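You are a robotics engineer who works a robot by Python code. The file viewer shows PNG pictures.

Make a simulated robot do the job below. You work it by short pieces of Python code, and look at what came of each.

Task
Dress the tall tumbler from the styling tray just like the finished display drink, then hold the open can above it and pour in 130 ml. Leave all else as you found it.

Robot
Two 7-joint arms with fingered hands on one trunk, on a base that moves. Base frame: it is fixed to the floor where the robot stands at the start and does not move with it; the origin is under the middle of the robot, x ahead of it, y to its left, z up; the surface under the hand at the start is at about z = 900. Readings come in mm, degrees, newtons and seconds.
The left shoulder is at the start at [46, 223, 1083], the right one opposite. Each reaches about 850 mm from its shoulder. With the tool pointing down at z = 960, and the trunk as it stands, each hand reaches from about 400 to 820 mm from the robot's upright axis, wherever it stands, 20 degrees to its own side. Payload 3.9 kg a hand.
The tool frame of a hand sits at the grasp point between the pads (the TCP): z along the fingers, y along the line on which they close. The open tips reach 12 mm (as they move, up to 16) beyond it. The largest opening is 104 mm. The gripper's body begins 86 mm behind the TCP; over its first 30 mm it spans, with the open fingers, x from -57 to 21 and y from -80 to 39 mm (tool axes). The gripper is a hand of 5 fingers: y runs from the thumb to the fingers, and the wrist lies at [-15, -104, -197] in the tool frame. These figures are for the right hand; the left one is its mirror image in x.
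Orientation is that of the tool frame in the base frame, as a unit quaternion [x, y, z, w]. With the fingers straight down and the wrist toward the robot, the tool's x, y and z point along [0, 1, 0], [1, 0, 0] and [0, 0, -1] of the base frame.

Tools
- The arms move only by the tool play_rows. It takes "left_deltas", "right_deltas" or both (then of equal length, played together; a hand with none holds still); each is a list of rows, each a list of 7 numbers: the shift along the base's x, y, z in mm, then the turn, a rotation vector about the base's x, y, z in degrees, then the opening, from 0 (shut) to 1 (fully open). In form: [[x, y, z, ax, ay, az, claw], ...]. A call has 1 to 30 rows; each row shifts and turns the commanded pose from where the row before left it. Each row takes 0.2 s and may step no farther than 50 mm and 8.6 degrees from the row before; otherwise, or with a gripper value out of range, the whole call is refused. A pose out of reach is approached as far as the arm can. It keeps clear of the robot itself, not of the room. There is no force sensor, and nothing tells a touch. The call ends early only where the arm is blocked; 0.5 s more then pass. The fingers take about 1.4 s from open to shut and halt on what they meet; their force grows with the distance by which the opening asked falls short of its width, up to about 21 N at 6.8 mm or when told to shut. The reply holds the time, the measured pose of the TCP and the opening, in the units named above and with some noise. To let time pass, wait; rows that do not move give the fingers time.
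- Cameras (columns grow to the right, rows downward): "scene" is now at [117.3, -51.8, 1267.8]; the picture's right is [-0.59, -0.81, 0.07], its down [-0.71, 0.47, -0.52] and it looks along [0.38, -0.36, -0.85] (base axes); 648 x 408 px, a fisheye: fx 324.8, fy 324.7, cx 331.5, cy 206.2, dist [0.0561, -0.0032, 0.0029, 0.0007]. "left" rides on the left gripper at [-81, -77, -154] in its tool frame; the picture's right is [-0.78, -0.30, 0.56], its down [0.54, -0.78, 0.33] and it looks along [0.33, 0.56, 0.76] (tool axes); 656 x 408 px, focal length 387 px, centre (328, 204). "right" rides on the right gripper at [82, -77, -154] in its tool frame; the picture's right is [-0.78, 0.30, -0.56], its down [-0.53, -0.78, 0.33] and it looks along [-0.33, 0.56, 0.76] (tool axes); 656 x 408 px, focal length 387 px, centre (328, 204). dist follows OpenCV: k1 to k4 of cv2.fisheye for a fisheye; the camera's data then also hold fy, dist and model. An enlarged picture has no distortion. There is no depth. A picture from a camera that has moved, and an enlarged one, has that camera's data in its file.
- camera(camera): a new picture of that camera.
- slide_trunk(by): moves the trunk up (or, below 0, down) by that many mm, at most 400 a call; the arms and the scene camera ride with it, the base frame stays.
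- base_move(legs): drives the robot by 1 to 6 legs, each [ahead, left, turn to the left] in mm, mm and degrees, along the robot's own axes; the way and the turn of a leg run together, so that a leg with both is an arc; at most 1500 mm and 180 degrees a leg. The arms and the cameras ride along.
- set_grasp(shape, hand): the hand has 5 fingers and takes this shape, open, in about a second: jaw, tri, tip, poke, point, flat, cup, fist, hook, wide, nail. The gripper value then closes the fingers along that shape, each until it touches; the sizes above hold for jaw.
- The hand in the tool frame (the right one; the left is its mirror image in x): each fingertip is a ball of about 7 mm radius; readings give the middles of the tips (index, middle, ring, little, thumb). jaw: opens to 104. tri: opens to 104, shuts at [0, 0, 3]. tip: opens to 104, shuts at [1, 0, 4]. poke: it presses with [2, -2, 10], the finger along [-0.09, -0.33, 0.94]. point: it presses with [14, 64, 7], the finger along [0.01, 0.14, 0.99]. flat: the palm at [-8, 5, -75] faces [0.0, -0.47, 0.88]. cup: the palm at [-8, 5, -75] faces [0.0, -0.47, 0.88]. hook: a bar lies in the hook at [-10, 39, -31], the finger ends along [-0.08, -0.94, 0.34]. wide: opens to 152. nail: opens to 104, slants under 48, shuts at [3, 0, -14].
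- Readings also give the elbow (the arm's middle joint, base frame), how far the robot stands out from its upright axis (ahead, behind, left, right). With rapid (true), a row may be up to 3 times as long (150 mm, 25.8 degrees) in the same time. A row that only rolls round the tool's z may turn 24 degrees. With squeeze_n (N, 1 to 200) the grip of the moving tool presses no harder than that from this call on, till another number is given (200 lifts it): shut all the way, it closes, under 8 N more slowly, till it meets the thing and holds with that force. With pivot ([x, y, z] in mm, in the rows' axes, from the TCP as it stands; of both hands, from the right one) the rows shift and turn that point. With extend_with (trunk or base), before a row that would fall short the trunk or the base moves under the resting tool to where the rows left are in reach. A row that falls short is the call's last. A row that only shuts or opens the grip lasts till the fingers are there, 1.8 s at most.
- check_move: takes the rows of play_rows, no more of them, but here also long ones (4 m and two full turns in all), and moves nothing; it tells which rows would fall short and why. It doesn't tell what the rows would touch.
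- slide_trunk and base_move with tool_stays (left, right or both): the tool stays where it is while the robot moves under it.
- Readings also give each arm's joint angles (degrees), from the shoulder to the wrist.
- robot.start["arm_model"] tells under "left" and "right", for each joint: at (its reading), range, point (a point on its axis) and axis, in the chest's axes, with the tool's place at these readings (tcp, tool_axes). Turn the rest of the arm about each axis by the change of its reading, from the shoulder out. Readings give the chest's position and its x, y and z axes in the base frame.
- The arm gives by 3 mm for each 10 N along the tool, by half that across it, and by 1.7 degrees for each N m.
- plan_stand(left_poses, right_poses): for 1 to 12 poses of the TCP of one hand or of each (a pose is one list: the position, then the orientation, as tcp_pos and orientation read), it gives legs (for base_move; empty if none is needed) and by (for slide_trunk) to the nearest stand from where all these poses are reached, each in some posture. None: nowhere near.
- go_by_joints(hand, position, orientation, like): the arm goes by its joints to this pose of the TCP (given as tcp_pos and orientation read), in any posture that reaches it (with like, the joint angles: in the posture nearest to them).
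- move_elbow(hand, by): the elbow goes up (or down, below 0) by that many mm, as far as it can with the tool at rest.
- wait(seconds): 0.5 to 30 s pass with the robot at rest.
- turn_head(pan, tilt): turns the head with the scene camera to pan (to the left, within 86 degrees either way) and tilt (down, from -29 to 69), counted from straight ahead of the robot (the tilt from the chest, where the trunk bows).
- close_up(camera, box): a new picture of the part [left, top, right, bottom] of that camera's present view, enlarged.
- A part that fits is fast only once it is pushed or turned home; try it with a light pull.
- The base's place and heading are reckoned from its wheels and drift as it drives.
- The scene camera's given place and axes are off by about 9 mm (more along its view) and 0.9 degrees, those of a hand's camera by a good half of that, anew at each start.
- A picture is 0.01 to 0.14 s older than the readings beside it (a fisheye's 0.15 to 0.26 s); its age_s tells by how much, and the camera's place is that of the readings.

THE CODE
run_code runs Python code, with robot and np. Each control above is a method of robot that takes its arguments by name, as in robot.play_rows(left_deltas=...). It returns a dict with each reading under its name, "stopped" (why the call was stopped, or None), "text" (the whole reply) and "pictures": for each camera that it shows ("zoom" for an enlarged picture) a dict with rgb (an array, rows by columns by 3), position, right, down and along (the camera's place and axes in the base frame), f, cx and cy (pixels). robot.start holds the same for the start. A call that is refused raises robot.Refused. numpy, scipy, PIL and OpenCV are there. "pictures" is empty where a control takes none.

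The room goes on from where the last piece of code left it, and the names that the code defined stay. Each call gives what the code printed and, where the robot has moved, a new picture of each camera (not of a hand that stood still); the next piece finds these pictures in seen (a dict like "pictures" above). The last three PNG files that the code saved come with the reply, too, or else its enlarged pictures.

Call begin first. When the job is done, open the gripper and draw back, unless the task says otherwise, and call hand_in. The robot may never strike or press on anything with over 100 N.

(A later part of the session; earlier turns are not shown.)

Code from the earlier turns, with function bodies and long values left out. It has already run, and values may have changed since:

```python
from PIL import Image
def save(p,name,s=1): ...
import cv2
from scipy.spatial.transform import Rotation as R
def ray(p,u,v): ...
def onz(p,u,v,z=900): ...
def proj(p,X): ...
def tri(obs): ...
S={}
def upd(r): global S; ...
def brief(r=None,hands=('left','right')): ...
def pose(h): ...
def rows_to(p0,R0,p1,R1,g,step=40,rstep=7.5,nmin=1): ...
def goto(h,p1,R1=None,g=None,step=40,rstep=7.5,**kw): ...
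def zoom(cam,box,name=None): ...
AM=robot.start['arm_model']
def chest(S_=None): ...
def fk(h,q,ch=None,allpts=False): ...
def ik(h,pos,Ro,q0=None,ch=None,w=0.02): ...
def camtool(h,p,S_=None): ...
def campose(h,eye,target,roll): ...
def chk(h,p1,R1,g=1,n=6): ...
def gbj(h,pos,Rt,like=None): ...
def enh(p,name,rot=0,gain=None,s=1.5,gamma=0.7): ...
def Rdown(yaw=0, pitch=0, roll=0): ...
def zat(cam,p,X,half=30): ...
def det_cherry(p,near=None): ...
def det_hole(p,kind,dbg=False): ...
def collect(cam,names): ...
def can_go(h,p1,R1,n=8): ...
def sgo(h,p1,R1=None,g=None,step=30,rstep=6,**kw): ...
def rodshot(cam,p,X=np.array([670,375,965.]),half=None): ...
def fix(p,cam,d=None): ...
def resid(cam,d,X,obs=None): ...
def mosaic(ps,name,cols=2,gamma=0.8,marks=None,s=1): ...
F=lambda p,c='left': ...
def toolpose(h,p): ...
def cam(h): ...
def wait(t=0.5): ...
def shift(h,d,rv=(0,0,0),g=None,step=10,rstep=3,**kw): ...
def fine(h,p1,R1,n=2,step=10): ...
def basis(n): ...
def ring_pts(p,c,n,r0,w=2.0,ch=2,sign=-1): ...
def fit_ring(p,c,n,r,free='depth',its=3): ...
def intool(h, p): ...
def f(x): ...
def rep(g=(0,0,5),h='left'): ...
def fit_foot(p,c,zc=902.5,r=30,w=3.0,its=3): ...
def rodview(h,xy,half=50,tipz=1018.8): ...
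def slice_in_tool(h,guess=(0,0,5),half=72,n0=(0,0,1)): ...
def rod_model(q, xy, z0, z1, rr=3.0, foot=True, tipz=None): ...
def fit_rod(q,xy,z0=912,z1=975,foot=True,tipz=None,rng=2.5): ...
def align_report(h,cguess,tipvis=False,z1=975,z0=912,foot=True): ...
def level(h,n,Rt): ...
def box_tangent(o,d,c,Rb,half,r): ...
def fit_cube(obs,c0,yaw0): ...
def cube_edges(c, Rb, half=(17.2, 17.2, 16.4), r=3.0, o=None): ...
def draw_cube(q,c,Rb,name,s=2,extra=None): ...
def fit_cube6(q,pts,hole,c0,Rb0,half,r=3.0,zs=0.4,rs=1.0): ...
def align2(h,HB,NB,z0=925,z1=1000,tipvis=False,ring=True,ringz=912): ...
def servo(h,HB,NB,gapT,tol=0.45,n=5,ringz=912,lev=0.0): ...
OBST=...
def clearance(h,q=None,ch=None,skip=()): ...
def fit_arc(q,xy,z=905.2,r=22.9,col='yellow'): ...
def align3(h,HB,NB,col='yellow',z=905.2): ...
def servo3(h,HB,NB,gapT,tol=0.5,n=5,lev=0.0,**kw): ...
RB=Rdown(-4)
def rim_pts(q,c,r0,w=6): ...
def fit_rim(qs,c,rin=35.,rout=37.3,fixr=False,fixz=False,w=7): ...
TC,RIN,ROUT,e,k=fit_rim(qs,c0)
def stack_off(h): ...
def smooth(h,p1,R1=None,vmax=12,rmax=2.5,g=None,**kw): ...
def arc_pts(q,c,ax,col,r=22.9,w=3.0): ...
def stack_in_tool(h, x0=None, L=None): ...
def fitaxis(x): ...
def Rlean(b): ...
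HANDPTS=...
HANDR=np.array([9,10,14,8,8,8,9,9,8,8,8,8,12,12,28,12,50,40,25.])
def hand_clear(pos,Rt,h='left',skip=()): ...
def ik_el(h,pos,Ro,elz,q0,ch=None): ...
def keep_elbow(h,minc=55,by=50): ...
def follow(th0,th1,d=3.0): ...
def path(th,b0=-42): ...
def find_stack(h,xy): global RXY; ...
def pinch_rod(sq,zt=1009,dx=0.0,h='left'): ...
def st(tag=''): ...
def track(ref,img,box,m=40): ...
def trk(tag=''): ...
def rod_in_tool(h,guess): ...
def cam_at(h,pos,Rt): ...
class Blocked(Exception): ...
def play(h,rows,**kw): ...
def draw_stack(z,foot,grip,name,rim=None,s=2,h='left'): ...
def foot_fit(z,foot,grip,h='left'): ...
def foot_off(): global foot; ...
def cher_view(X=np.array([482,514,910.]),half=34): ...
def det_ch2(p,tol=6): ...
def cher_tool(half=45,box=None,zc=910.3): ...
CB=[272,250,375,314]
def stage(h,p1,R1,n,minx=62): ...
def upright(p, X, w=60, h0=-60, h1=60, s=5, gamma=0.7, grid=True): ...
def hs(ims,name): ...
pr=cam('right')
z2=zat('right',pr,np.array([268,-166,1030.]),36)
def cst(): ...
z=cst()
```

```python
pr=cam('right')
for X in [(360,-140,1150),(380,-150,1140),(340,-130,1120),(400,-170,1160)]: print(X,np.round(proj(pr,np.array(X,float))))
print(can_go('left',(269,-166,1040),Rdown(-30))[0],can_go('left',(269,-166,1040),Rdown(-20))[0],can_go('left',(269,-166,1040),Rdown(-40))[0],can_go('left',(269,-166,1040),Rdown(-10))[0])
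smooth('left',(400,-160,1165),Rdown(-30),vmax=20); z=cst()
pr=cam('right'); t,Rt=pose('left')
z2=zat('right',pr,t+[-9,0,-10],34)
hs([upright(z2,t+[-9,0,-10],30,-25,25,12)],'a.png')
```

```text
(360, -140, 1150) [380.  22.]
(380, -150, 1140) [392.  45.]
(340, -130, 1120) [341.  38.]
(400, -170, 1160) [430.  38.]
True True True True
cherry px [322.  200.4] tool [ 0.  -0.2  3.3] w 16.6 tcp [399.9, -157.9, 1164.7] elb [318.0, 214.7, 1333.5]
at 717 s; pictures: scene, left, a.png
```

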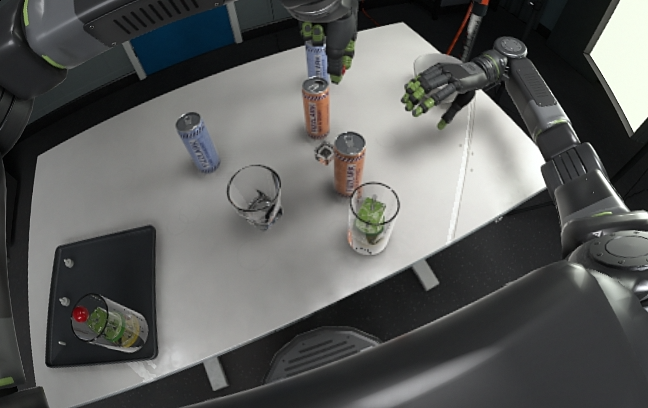

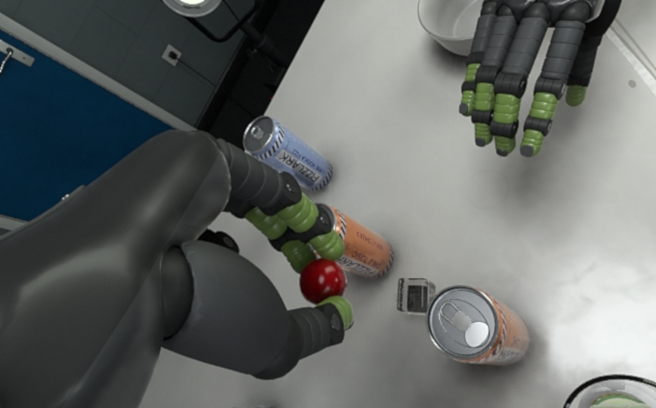

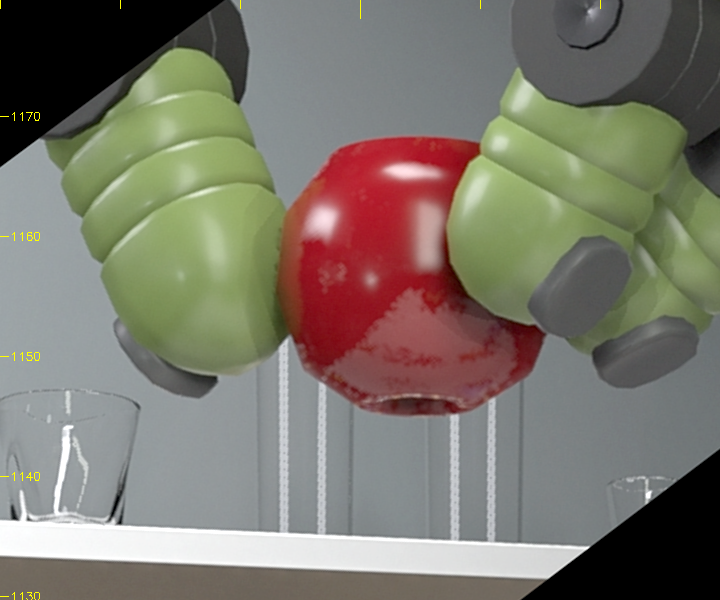

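```python
smooth('left',(300,-166,1110),Rdown(-27),vmax=14); cst()
smooth('left',(269,-166,1068),Rdown(-27),vmax=6); cst(); print(clearance('left'), S['chest position'])
def views(name='a.png',zc=1040):
    pr=cam('right'); zr=zat('right',pr,np.array([260,-168,zc-6.]),34)
    ps=cam('scene'); zs=zat('scene',ps,np.array([259,-166,zc]),27)
    pl=cam('left'); zl=zoom('left',[280,255,420,342])
    a=upright(zr,[260,-168,zc-6],24,-24,24,12)
    mosaic([zs,zl],'b.png',2); hs([a],name); return zr,zs,zl,pl
zr,zs,zl,pl=views()
```

```text
cherry px [425.9 159.2] tool [-38.8 -30.1 -56.4] w 16.6 tcp [300.3, -165.3, 1109.9] elb [320.2, 183.9, 1331.0]
cherry px [322.5 196.6] tool [1.1 1.1 5.4] w 16.6 tcp [267.9, -166.7, 1069.6] elb [318.8, 161.3, 1314.4]
(184, 'display') [-35.2, -4.3, 1246.2]
at 723 s; pictures: scene, left, b.png, a.png
```

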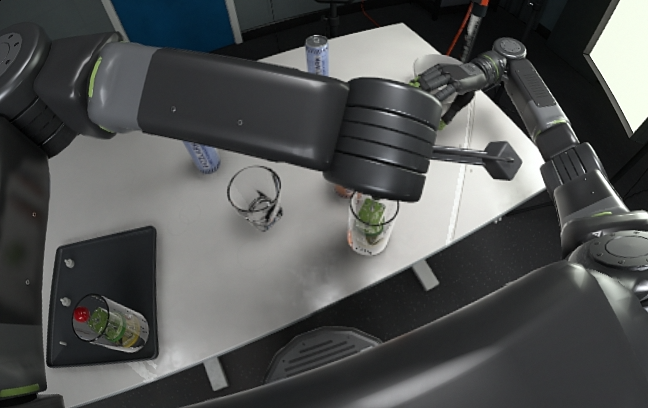

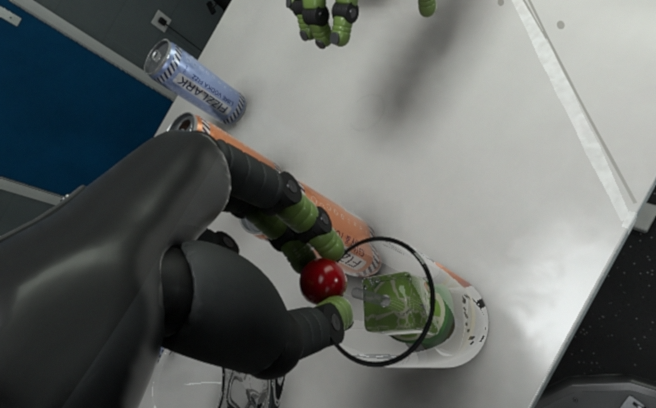

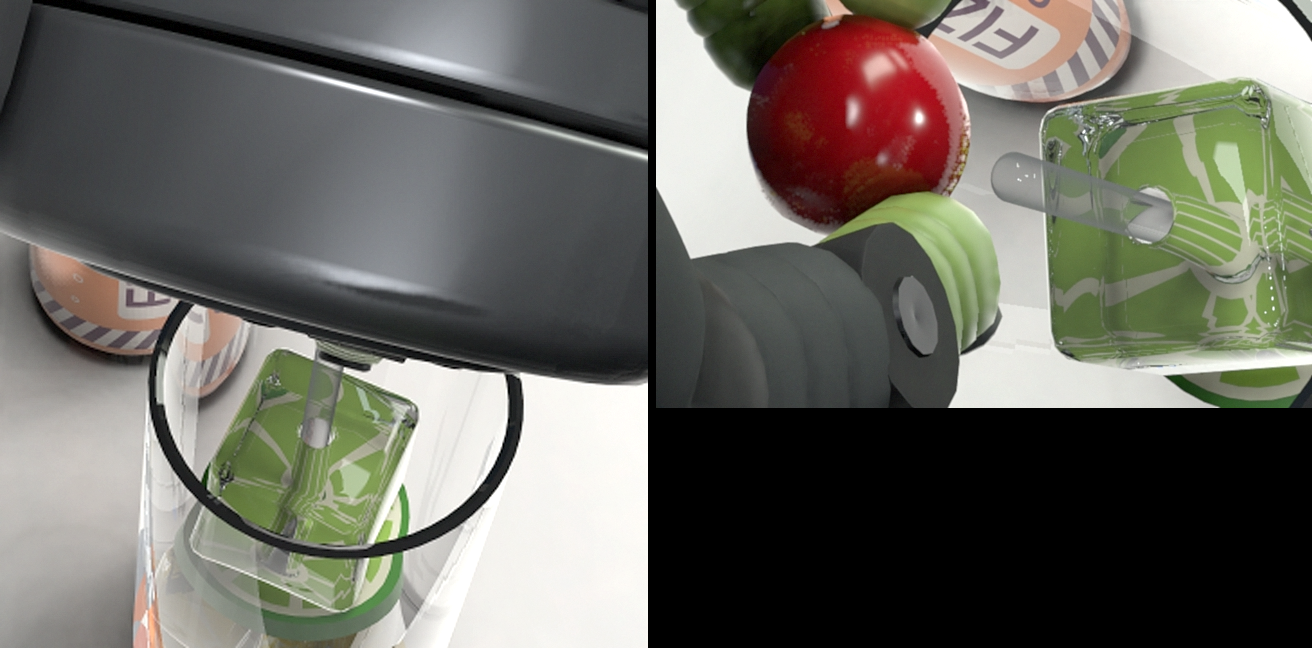

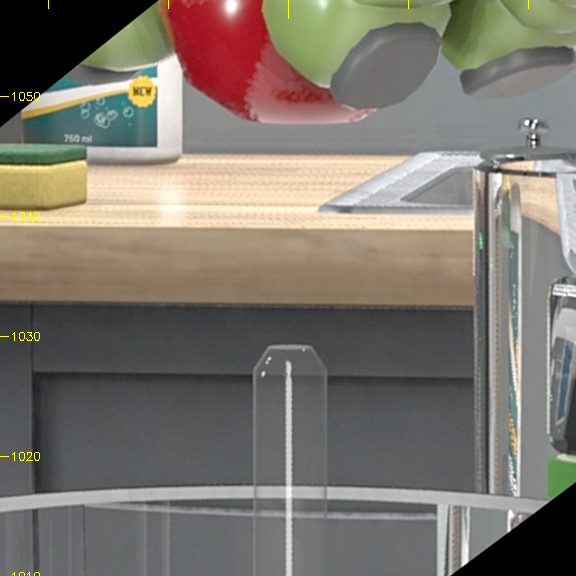

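```python
def offs(zl,tip_uv,dz,ch_uv=None):
    q=F(zl); t,Rt=toolpose('left',zl)
    if ch_uv is None: ch_uv=det_ch2(zl)[:2]
    o,d=ray(q,*ch_uv); zt=Rt.apply([0,0,1]); C=o+d*((t+zt*3.5-o)@zt)/(d@zt)
    o,d=ray(q,*tip_uv); T=o+d*(C[2]-dz-o[2])/d[2]
    n=d.copy(); n[2]=0; n/=np.linalg.norm(n); e=np.array([n[1],-n[0],0])
    print('cherry px',np.round(ch_uv,1),'C',np.round(C,1),'tool',np.round(Rt.inv().apply(C-t),1),'T',np.round(T,1),'T-C',np.round(T-C,1),'lateral',round((T-C)@e,1),'e',np.round(e,2),'tilt',np.round(zt,3)); return T-C
d=offs(zl,(362,178),32.3)
print(det_ch2(zl))
```

```text
cherry px [199.8 120.9] C [ 270.1 -167.1 1065. ] tool [-0.   0.2  3.5] T [ 268.7 -166.9 1032.7] T-C [ -1.4   0.2 -32.3] lateral -0.7 e [ 0.38 -0.93  0.  ] tilt [ 0.01  0.01 -1.  ]
(np.float64(199.79628004891194), np.float64(120.90116548130692), np.float64(0.05730152407522483), np.float64(1.8026968221382447))
at 723 s; pictures: none, as the robot has not moved
```

```python
shift('left',[-0.3,0.6,-13],step=2); wait(0.5)
def views(name='a.png',zc=1040):
    zr=zoom('right',RB)
    zl=zoom('left',[280,255,420,342])
    a=upright(zr,[260,-168,zc-6],22,-20,24,14)
    b=zl['rgb'].astype(float)/255; b=(np.clip(b/np.percentile(b,99),0,1)**0.8*255).astype(np.uint8); b=cv2.resize(b,None,fx=1.5,fy=1.5,interpolation=cv2.INTER_CUBIC)
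    hs([a,b],name); return zr,zl
pr=cam('right'); u,v=proj(pr,np.array([260,-168,1038.])); RB=[int(u-58),int(v-36),int(u+58),int(v+36)]; print(RB)
zr,zl=views(); print(det_ch2(zl)); brief(hands=('left',))
```

```text
[148, 16, 264, 88]
(np.float64(199.90632254022637), np.float64(121.00400611601742), np.float64(0.05724474203297336), np.float64(1.601553200195125))
t 725.2 stopped None
left [269.7, -167.0, 1054.4] [0.852, 0.524, 0.002, -0.002] w 16.6 J [98.6, -7.4, -93.5, 115.2, 58.6, -87.2, 98.4] elb [321.1, 159.6, 1291.3]
at 725 s; pictures: scene, left, a.png
```

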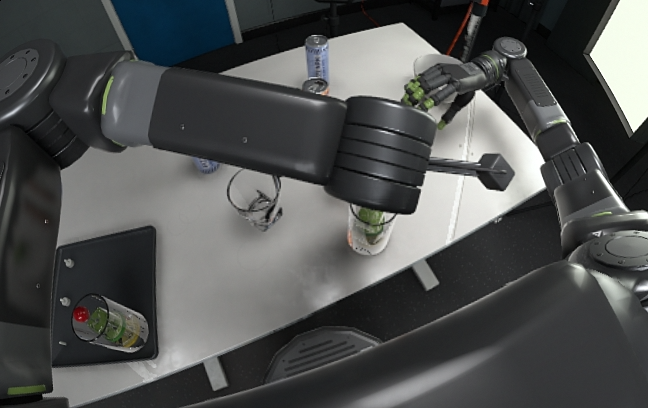

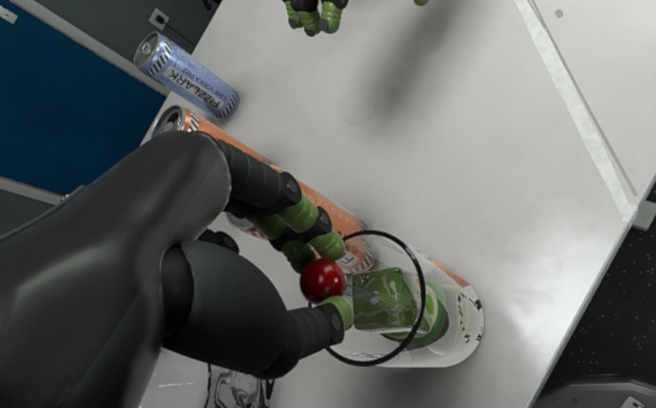

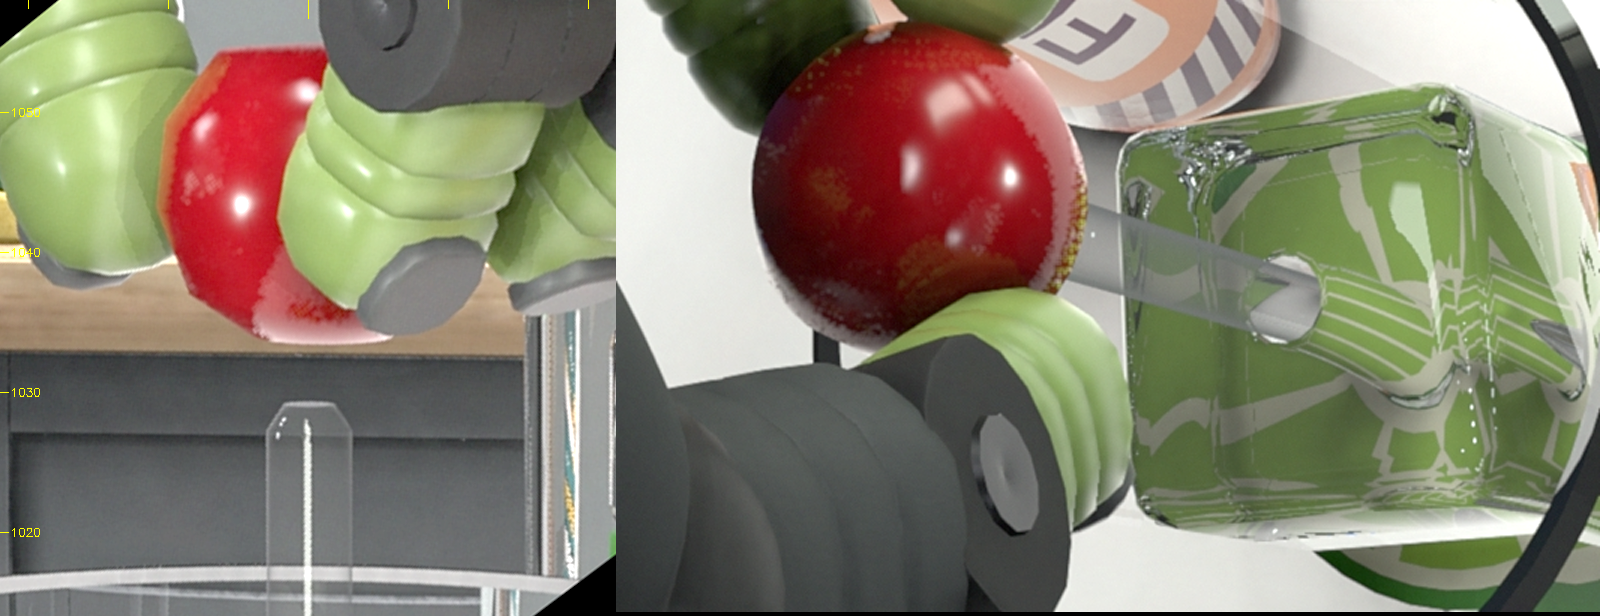

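```python
shift('left',[-0.7,-0.25,-7.5],step=1.3); wait(0.5)
zr,zl=views(); print(det_ch2(zl)); brief(hands=('left',))
```

```text
(np.float64(199.5509047843653), np.float64(120.49811588131757), np.float64(0.0572650107718191), np.float64(2.659220727361043))
t 727.2 stopped None
left [267.4, -165.7, 1047.0] [0.852, 0.524, 0.002, -0.002] w 16.6 J [94.5, -7.3, -91.8, 115.5, 55.9, -90.5, 96.7] elb [325.6, 163.5, 1266.0]
at 727 s; pictures: scene, left, a.png
```

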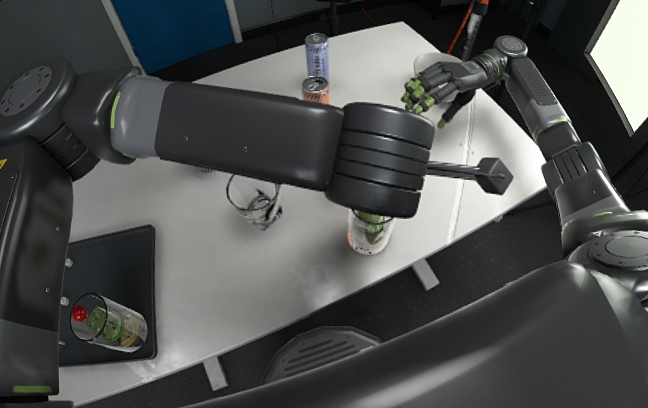

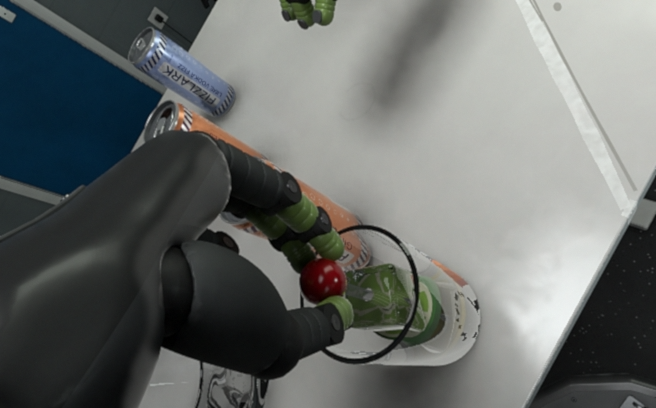

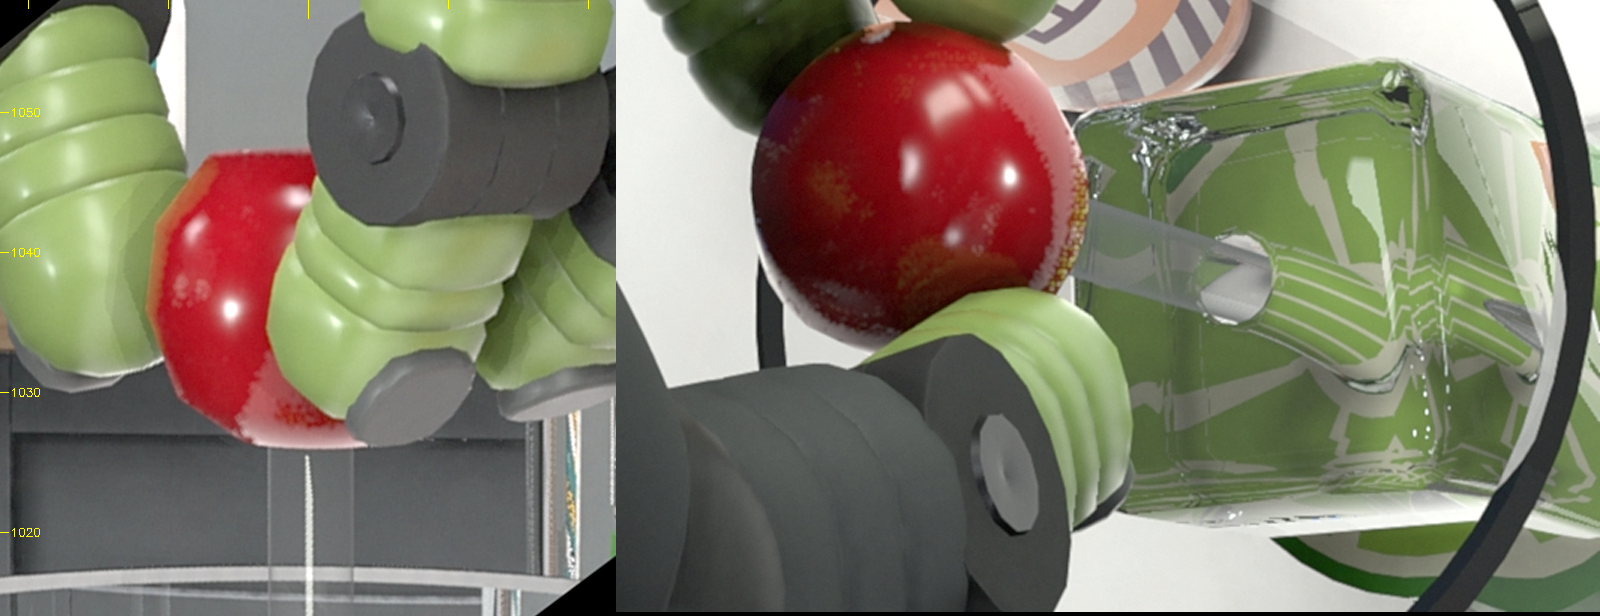

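```python
shift('left',[0.2,0,-5],step=1.0); wait(0.5)
zr,zl=views(); print(det_ch2(zl)); brief(hands=('left',))
```

```text
(np.float64(199.6653145847674), np.float64(120.90699344053684), np.float64(0.05720871211670707), np.float64(2.239207222756059))
t 729.0 stopped None
left [268.6, -165.5, 1043.1] [0.852, 0.524, 0.002, -0.002] w 16.6 J [94.1, -7.3, -92.4, 115.5, 55.2, -90.3, 96.9] elb [326.0, 162.9, 1260.6]
at 729 s; pictures: scene, left, a.png
```

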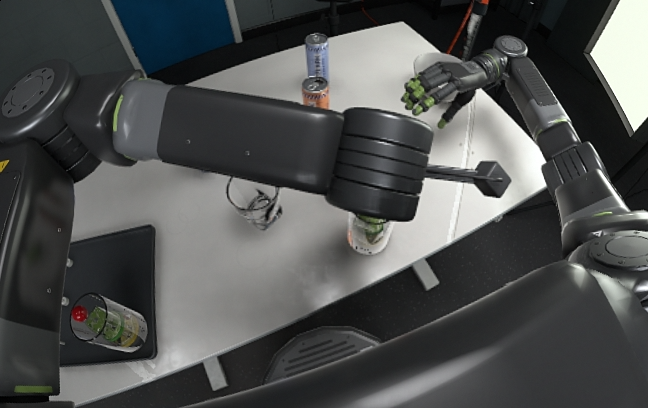

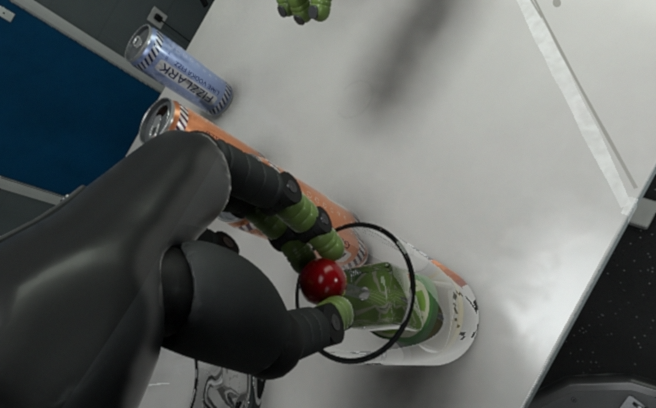

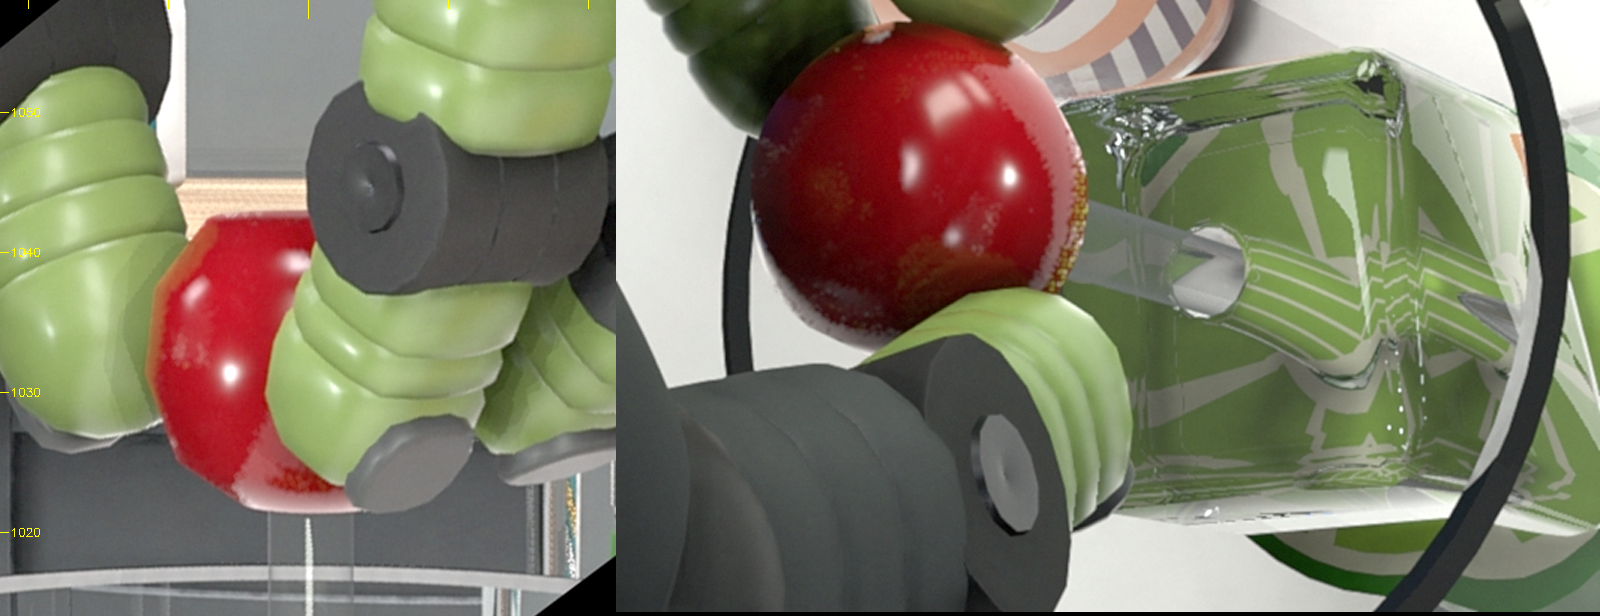

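```python
shift('left',[0,0,-2.5],step=0.8); wait(0.5)
zr,zl=views(); print(det_ch2(zl)); brief(hands=('left',))
```

```text
(np.float64(197.91445596553473), np.float64(121.64794749582245), np.float64(0.05770672881655278), np.float64(2.872966473387075))
t 730.4 stopped None
left [267.6, -166.8, 1039.4] [0.852, 0.524, 0.002, -0.002] w 16.6 J [93.8, -7.4, -92.8, 115.4, 54.9, -90.1, 97.0] elb [323.7, 163.1, 1261.0]
at 730 s; pictures: scene, a.png
```

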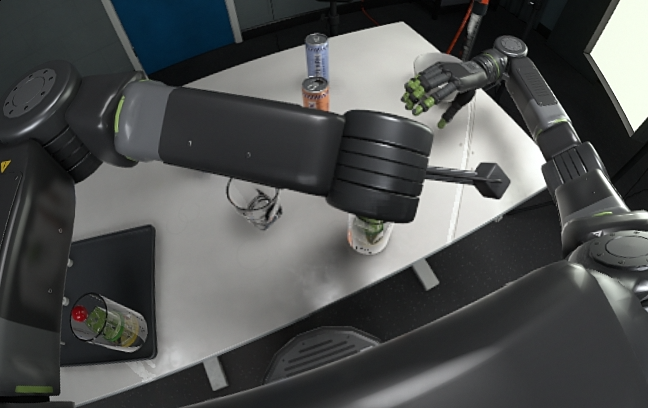

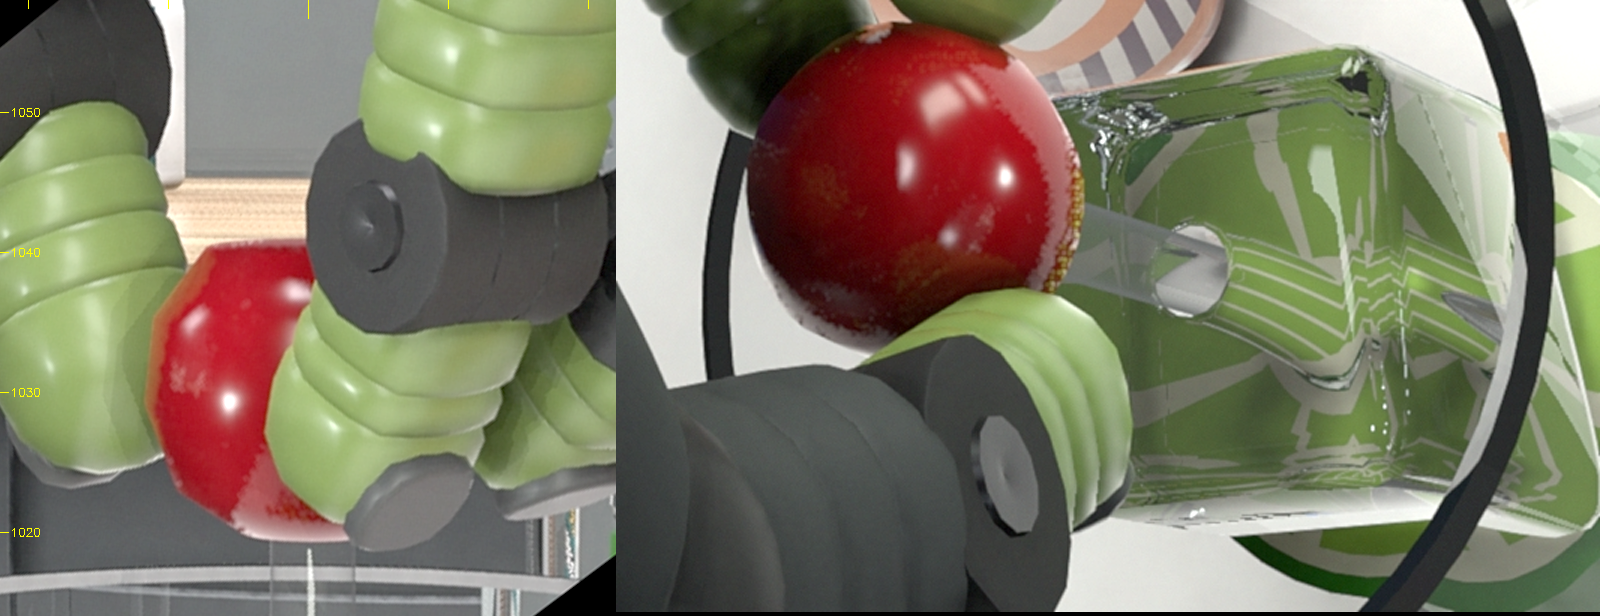

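```python
play('left',[[0,0,0.3,0,0,0,0.22],[0,0,0,0,0,0,0.3],[0,0,0,0,0,0,0.42]]); wait(0.5)
zr,zl=views('a.png')
shift('left',[0,0,45],step=5)
zr,zl=views('b.png'); brief(hands=('left',))
```

```text
t 735.4 stopped None
left [269.6, -166.3, 1084.5] [0.852, 0.524, 0.002, -0.002] w 40.9 J [98.9, -6.9, -87.9, 114.9, 61.2, -91.0, 95.3] elb [320.9, 161.6, 1294.7]
at 735 s; pictures: scene, left, a.png, b.png
```

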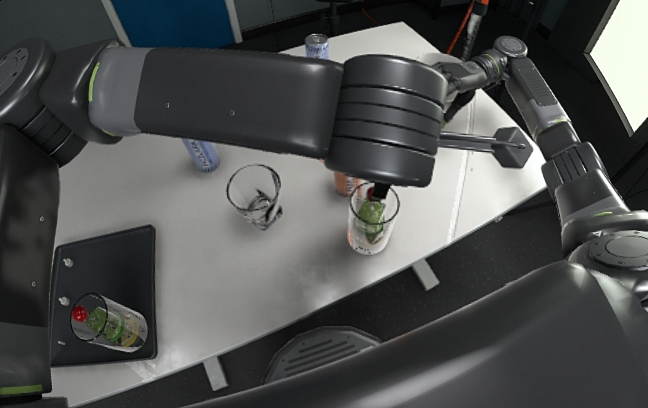

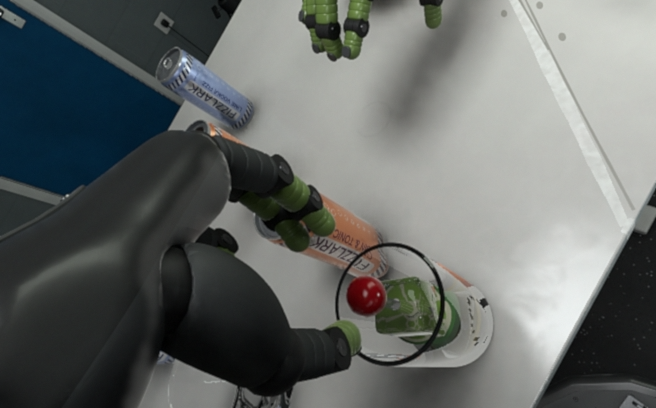

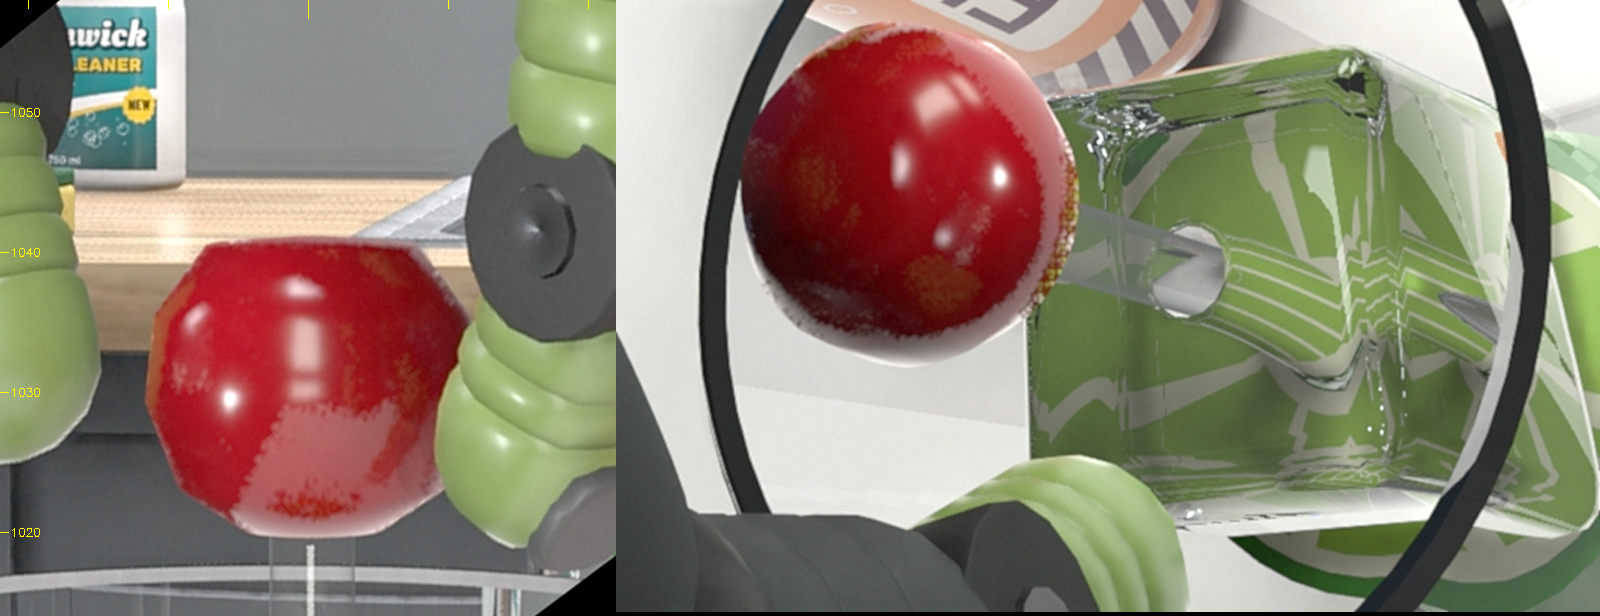

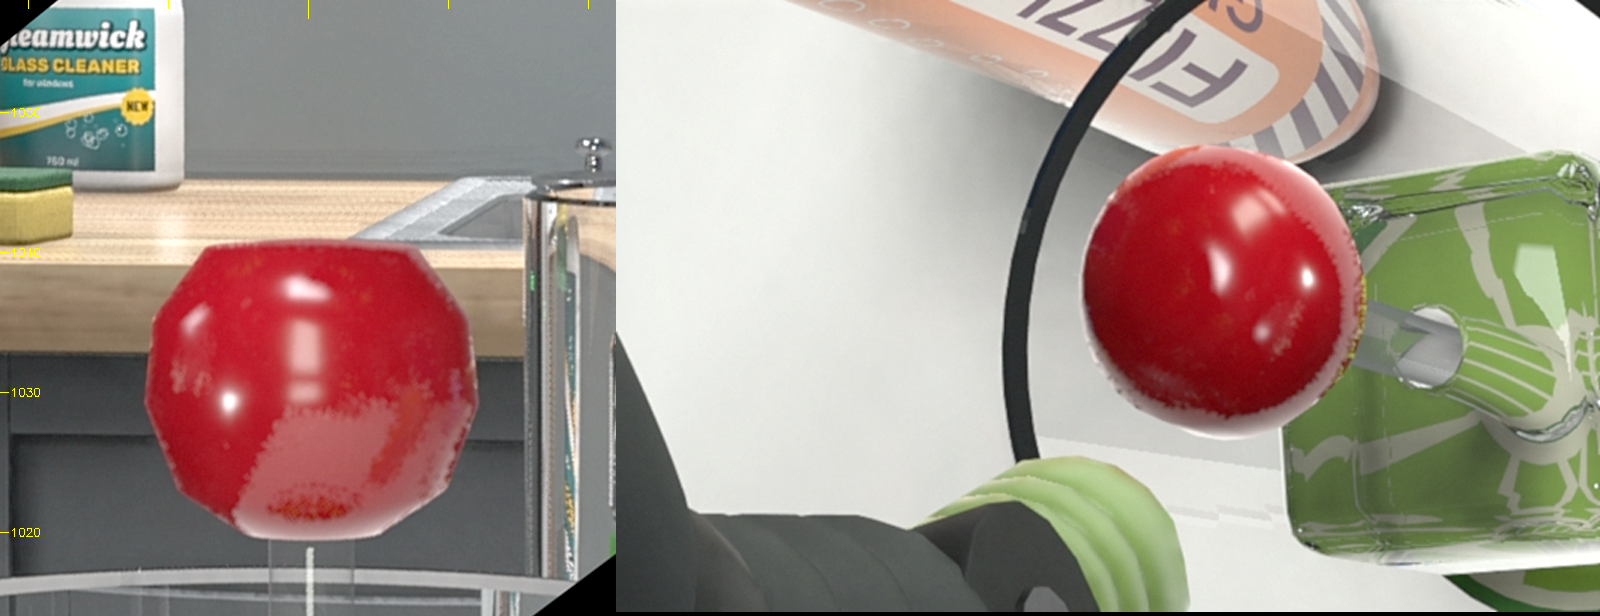

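```python
OBST['tumbler']=(266,-167,37,1048)
sgo('left',(300,-150,1160),Rdown(-27),step=15)
sgo('left',(480,-60,1150),Rdown(-30),step=25)
CAN=np.array([538,-168,1035.])
CT_=[]
p=cam('left'); z=zat('left',F(p),CAN,45); CT_.append(z)
sgo('left',(540,-90,1110),Rdown(-40),step=20)
p=cam('left'); z=zat('left',F(p),CAN,55); CT_.append(z)
sgo('left',(560,-150,1110),Rdown(-70,10),step=20)
p=cam('left'); z=zat('left',F(p),CAN,55); CT_.append(z)
for z in CT_: print(np.round(F(z)['position']))
mosaic(CT_,'a.png',2)
```

```text
[ 374.  -96. 1303.]
[ 426. -108. 1263.]
[ 445.  -84. 1246.]
at 742 s; pictures: scene, left, a.png
```

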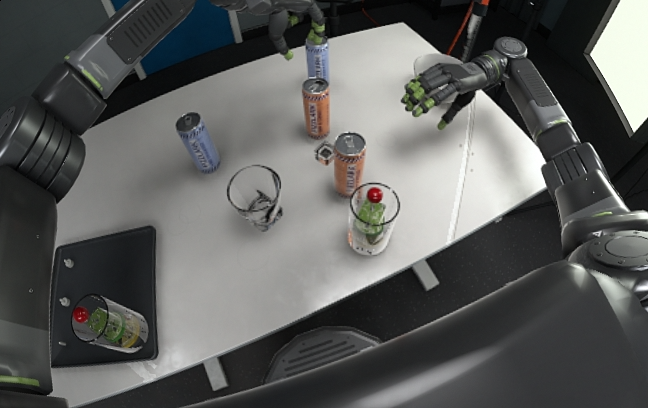

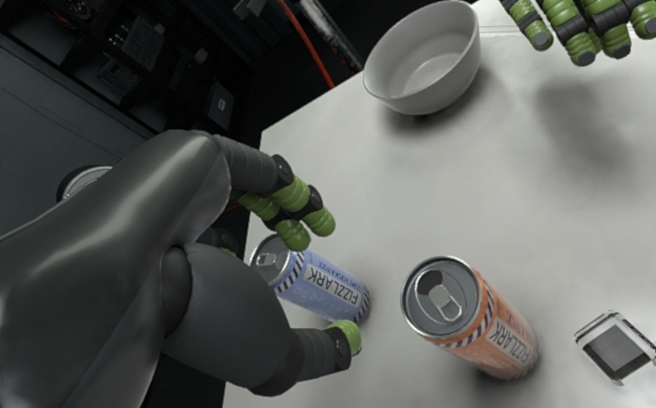

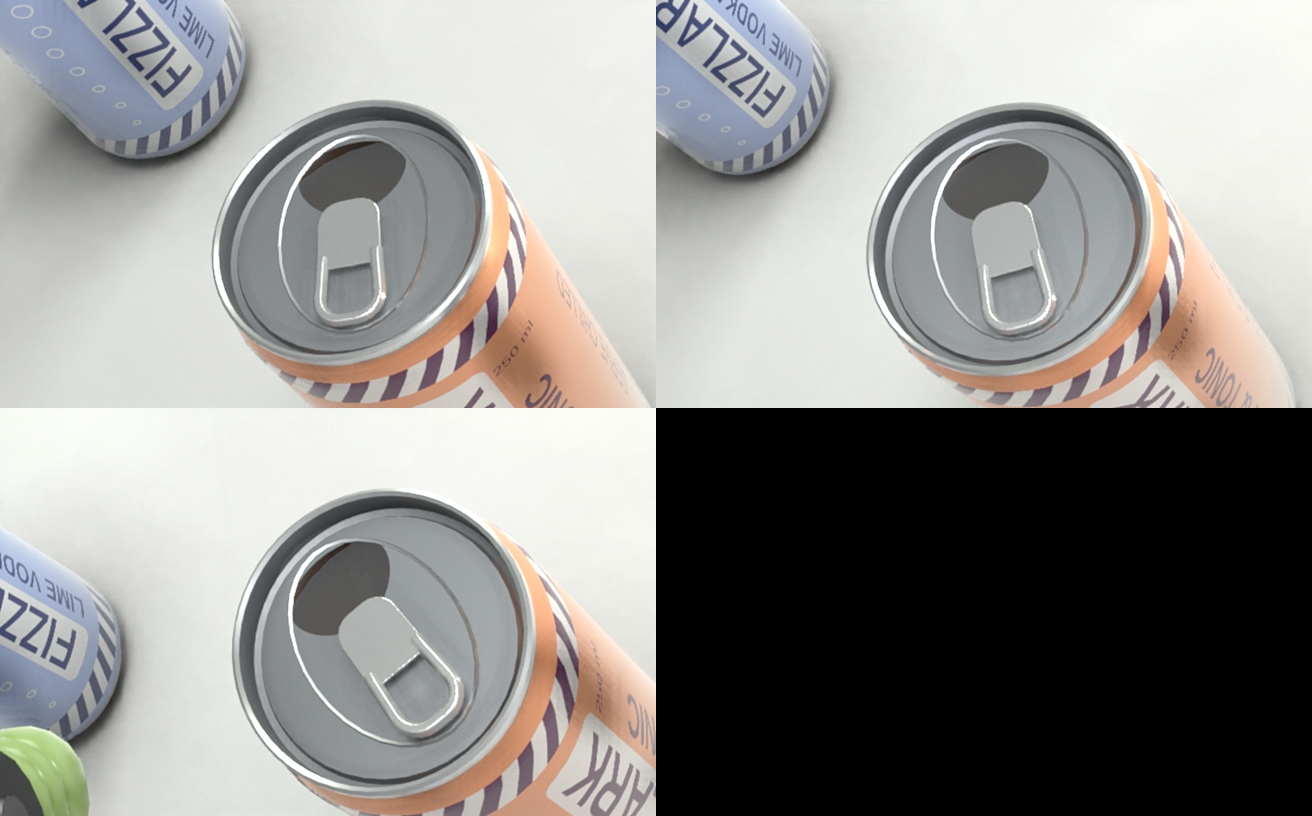

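```python
def planeview(p,X,e1,e2,w=35,h=35,s=7,gamma=0.8):
    X=np.array(X,float); a=np.arange(-w*s,w*s)/s; b=h-np.arange(2*h*s)/s
    A,B=np.meshgrid(a,b); Pw=X+A[...,None]*np.array(e1)+B[...,None]*np.array(e2)-p['position']
    d=Pw@np.array(p['along']); u=p['cx']+p['f']*(Pw@np.array(p['right']))/d; v=p['cy']+p['f']*(Pw@np.array(p['down']))/d
    im=cv2.remap(p['rgb'],(u-0.5).astype(np.float32),(v-0.5).astype(np.float32),cv2.INTER_CUBIC)
    f=im.astype(float)/255; f=np.clip(f/max(np.percentile(f,99.5),0.15),0,1)**gamma; im=np.ascontiguousarray((f*255).astype(np.uint8))
    for k in range(-(w//10)*10,w,10):
        for m in range(-(h//10)*10,h,10): cv2.circle(im,(int((k+w)*s),int((h-m)*s)),2 if (k or m) else 4,(255,0,0),-1)
    return im
hs([planeview(F(z),[538,-168,1034],[1,0,0],[0,1,0]) for z in CT_],'a.png')
print(tri([(F(CT_[0]),350,265),(F(CT_[1]),1010-656,271),(F(CT_[2]),402,668-408)]))
```

```text
(array([ 527.87, -157.92, 1035.56]), [1.1, 1.1, 1.3])
at 742 s; pictures: a.png
```

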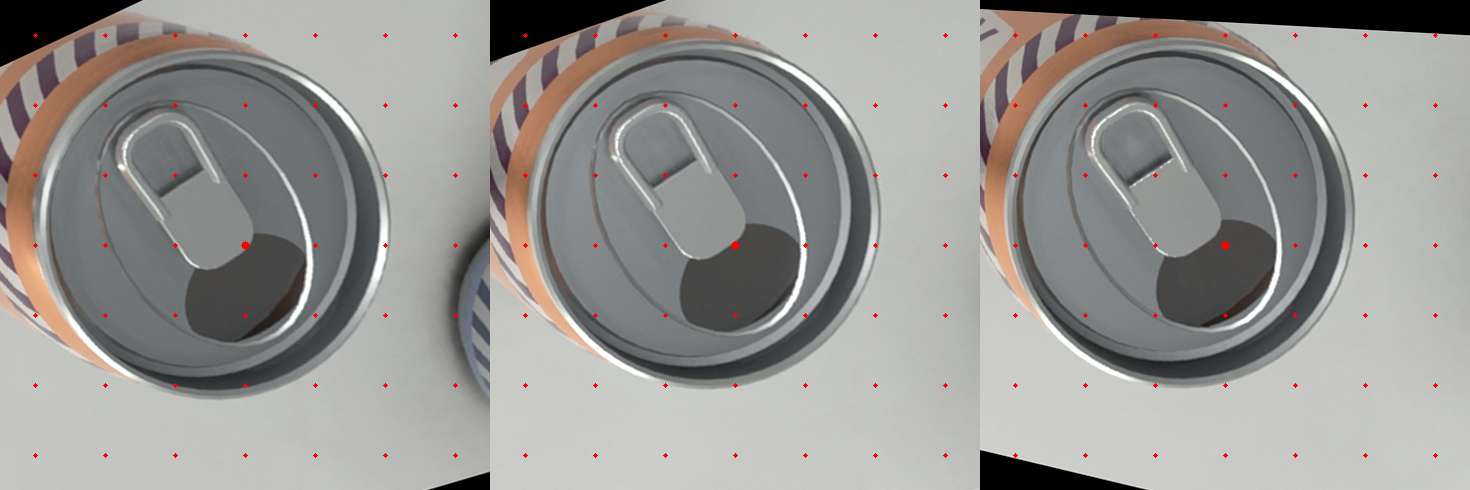

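```python
CAN=np.array([532.8,-164.0,1034.]); OM=-59
print(S['chest position'],S['chest axes'], [k for k in S])
print(cam('scene')['position'])
```

```text
[-33.9, -3.7, 1244.4] [[1.0, 0.0007, -0.007], [-0.0007, 1.0, 0.0024], [0.007, -0.0024, 1.0]] ['stopped', 'text', 't', 'left_tcp_pos', 'left_orientation', 'left_grip_width', 'left_shape', 'left_fingertips', 'left_joint angles', 'left_elbow', 'right_tcp_pos', 'right_orientation', 'right_grip_width', 'right_shape', 'right_fingertips', 'right_joint angles', 'right_elbow', "left joints allow a turn about the tool's z of", 'trunk travel left (down, up)', 'robot x, y, heading', 'stands out', 'chest position', 'chest axes', 'head pan, tilt']
[  55.5  -28.5 1427. ]
at 742 s; pictures: none, as the robot has not moved
```

```python
print(np.round(HANDPTS).tolist(), HANDR)
def Rside(a,phi):
    a,phi=np.radians([a,phi]); z=np.array([np.cos(a)*np.cos(phi),np.sin(a)*np.cos(phi),-np.sin(phi)]); y=np.array([-np.sin(a),np.cos(a),0]); return R.from_matrix(np.c_[np.cross(y,z),y,z])
def grasp_rel(a,phi,h=985,d=4):
    Rg=Rside(a,phi); pg=np.array([CAN[0]+d*np.cos(np.radians(a)),CAN[1]+d*np.sin(np.radians(a)),h]); Rc=R.from_euler('z',OM,degrees=True)
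    return pg,Rg,Rc.inv().apply(pg-CAN),Rc.inv()*Rg
def pour_pose(rel,psi,th,rl=24,zl=None,lat=0):
    Rc=R.from_euler('ZY',[psi,th],degrees=True); u=np.array([np.cos(np.radians(psi)),np.sin(np.radians(psi)),0]); 
    if zl is None: zl=1018+10+(36.6-rl)/np.tan(np.radians(max(th,25)))+1.5/np.sin(np.radians(max(th,25)))
    L=np.array([TC[0],TC[1],zl])-rl*u+lat*np.array([-u[1],u[0],0]); O=L-Rc.apply([25.2,0,0])
    return O+Rc.apply(rel[0]),Rc*rel[1],O,Rc
def can_clear(O,Rc,skip=('open',)):
    ang=np.radians(np.arange(0,360,20)); Pc=np.array([[26.7*np.cos(t),26.7*np.sin(t),z] for z in np.linspace(-134,-4,27) for t in ang]); X=O+Rc.apply(Pc); out={}
    for n,(x,y,r,zt) in OBST.items():
        if n in skip: continue
        if n=='tumbler': zt=1018
        out[n]=round(float(np.hypot(np.maximum(np.hypot(X[:,0]-x,X[:,1]-y)-r,0),np.maximum(X[:,2]-zt,0)).min()))
    return out,round(X[:,2].min()-900)
rg=np.array(AM['left']['range']); marg=lambda q: float(np.minimum(q-rg[:,0],rg[:,1]-q).min())
qs=np.array(S['left_joint angles'],float); print(qs)
for a in (-40,-60,-80,-100):
  for phi in (15,30,45):
    pg,Rg,rp,rR=grasp_rel(a,phi); q,e1,e2=ik('left',pg,Rg,qs); _,_,pts=fk('left',q,None,allpts=True)
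    print(a,phi,'err',round(e1),round(e2),'q',np.round(q),'m',round(marg(q)),'elb',np.round(pts[3]),'wr',np.round(pts[5]),clearance('left',q),hand_clear(pg,Rg,skip=('open',)))
```

```text
[[0.0, -30.0, 3.0], [0.0, -45.0, -15.0], [0.0, -50.0, -50.0], [-8.0, 30.0, 4.0], [8.0, 30.0, 4.0], [-8.0, 45.0, -10.0], [8.0, 50.0, -35.0], [-8.0, 45.0, -35.0], [25.0, 30.0, -35.0], [40.0, 25.0, -42.0], [25.0, 0.0, -37.0], [40.0, 0.0, -45.0], [50.0, 20.0, -86.0], [-15.0, 20.0, -86.0], [-81.0, -77.0, -154.0], [-50.0, -85.0, -165.0], [15.0, -104.0, -197.0], [15.0, -55.0, -130.0], [0.0, 0.0, -100.0]] [ 9. 10. 14.  8.  8.  8.  9.  9.  8.  8.  8.  8. 12. 12. 28. 12. 50. 40. 25.]
[ 88.5   2.1 -76.9  56.5  96.2 -54.3 -20.2]
-40 15 err 0 0 q [ 32. -11. -61.  77. 132.  66. -28.] m 12 elb [182. 145. 979.] wr [ 320. -122. 1022.] (-17, 'tumbler') ((47, 'table'), (-16, 'tumbler'))
-40 30 err 0 0 q [ 34. -15. -56.  79. 144.  75. -48.] m 8 elb [190. 123. 992.] wr [ 332. -132. 1071.] (-7, 'tumbler') ((63, 'table'), (-11, 'orange1'))
-40 45 err 0 0 q [ 64. -10. -83.  74.   6. -91. 145.] m 13 elb [ 293.  147. 1106.] wr [ 354. -150. 1114.] (29, 'orange1') ((69, 'table'), (4, 'orange1'))
-60 15 err 0 0 q [ 36.   1. -62.  85. 150.  47. -36.] m 14 elb [203. 213. 983.] wr [ 347.  -51. 1022.] (-41, 'short') ((47, 'table'), (-33, 'short'))
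-60 30 err 0 0 q [ 33.  -6. -52.  87. 162.  58. -66.] m 2 elb [192. 173. 979.] wr [ 355.  -65. 1071.] (-10, 'short') ((63, 'table'), (18, 'short'))
-60 45 err 0 0 q [ 62.   0. -79.  83.   9. -74. 130.] m 23 elb [ 295.  203. 1091.] wr [ 369.  -90. 1114.] (20, 'display') ((69, 'table'), (33, 'orange1'))
-80 15 err 0 0 q [  68.   13. -101.   83.  154.   32.    5.] m 10 elb [ 304.  276. 1120.] wr [ 397.    5. 1022.] (-33, 'short') ((47, 'table'), (-34, 'short'))
-80 30 err 0 0 q [ 43.   5. -57.  86.  12. -43. 100.] m 28 elb [ 234.  236. 1010.] wr [ 400.  -10. 1071.] (-38, 'display') ((63, 'table'), (16, 'short'))
-80 45 err 0 0 q [ 66.   8. -81.  84.  23. -53. 114.] m 31 elb [ 303.  247. 1110.] wr [ 405.  -38. 1114.] (16, 'display') ((69, 'table'), (59, 'short'))
-100 15 err 0 0 q [ 48.   9. -60.  70.  90. -19.  33.] m 32 elb [ 251.  258. 1030.] wr [ 463.   42. 1022.] (-55, 'display') ((47, 'table'), (3, 'blueL'))
-100 30 err 0 0 q [ 56.  11. -69.  75.  60. -26.  65.] m 34 elb [ 278.  268. 1069.] wr [ 460.   26. 1071.] (-35, 'display') ((63, 'table'), (24, 'blueL'))
-100 45 err 0 0 q [ 64.  10. -74.  77.  50. -39.  74.] m 33 elb [ 299.  258. 1104.] wr [ 455.   -2. 1114.] (7, 'display') ((69, 'table'), (68, 'blueL'))
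at 742 s; pictures: none, as the robot has not moved
```

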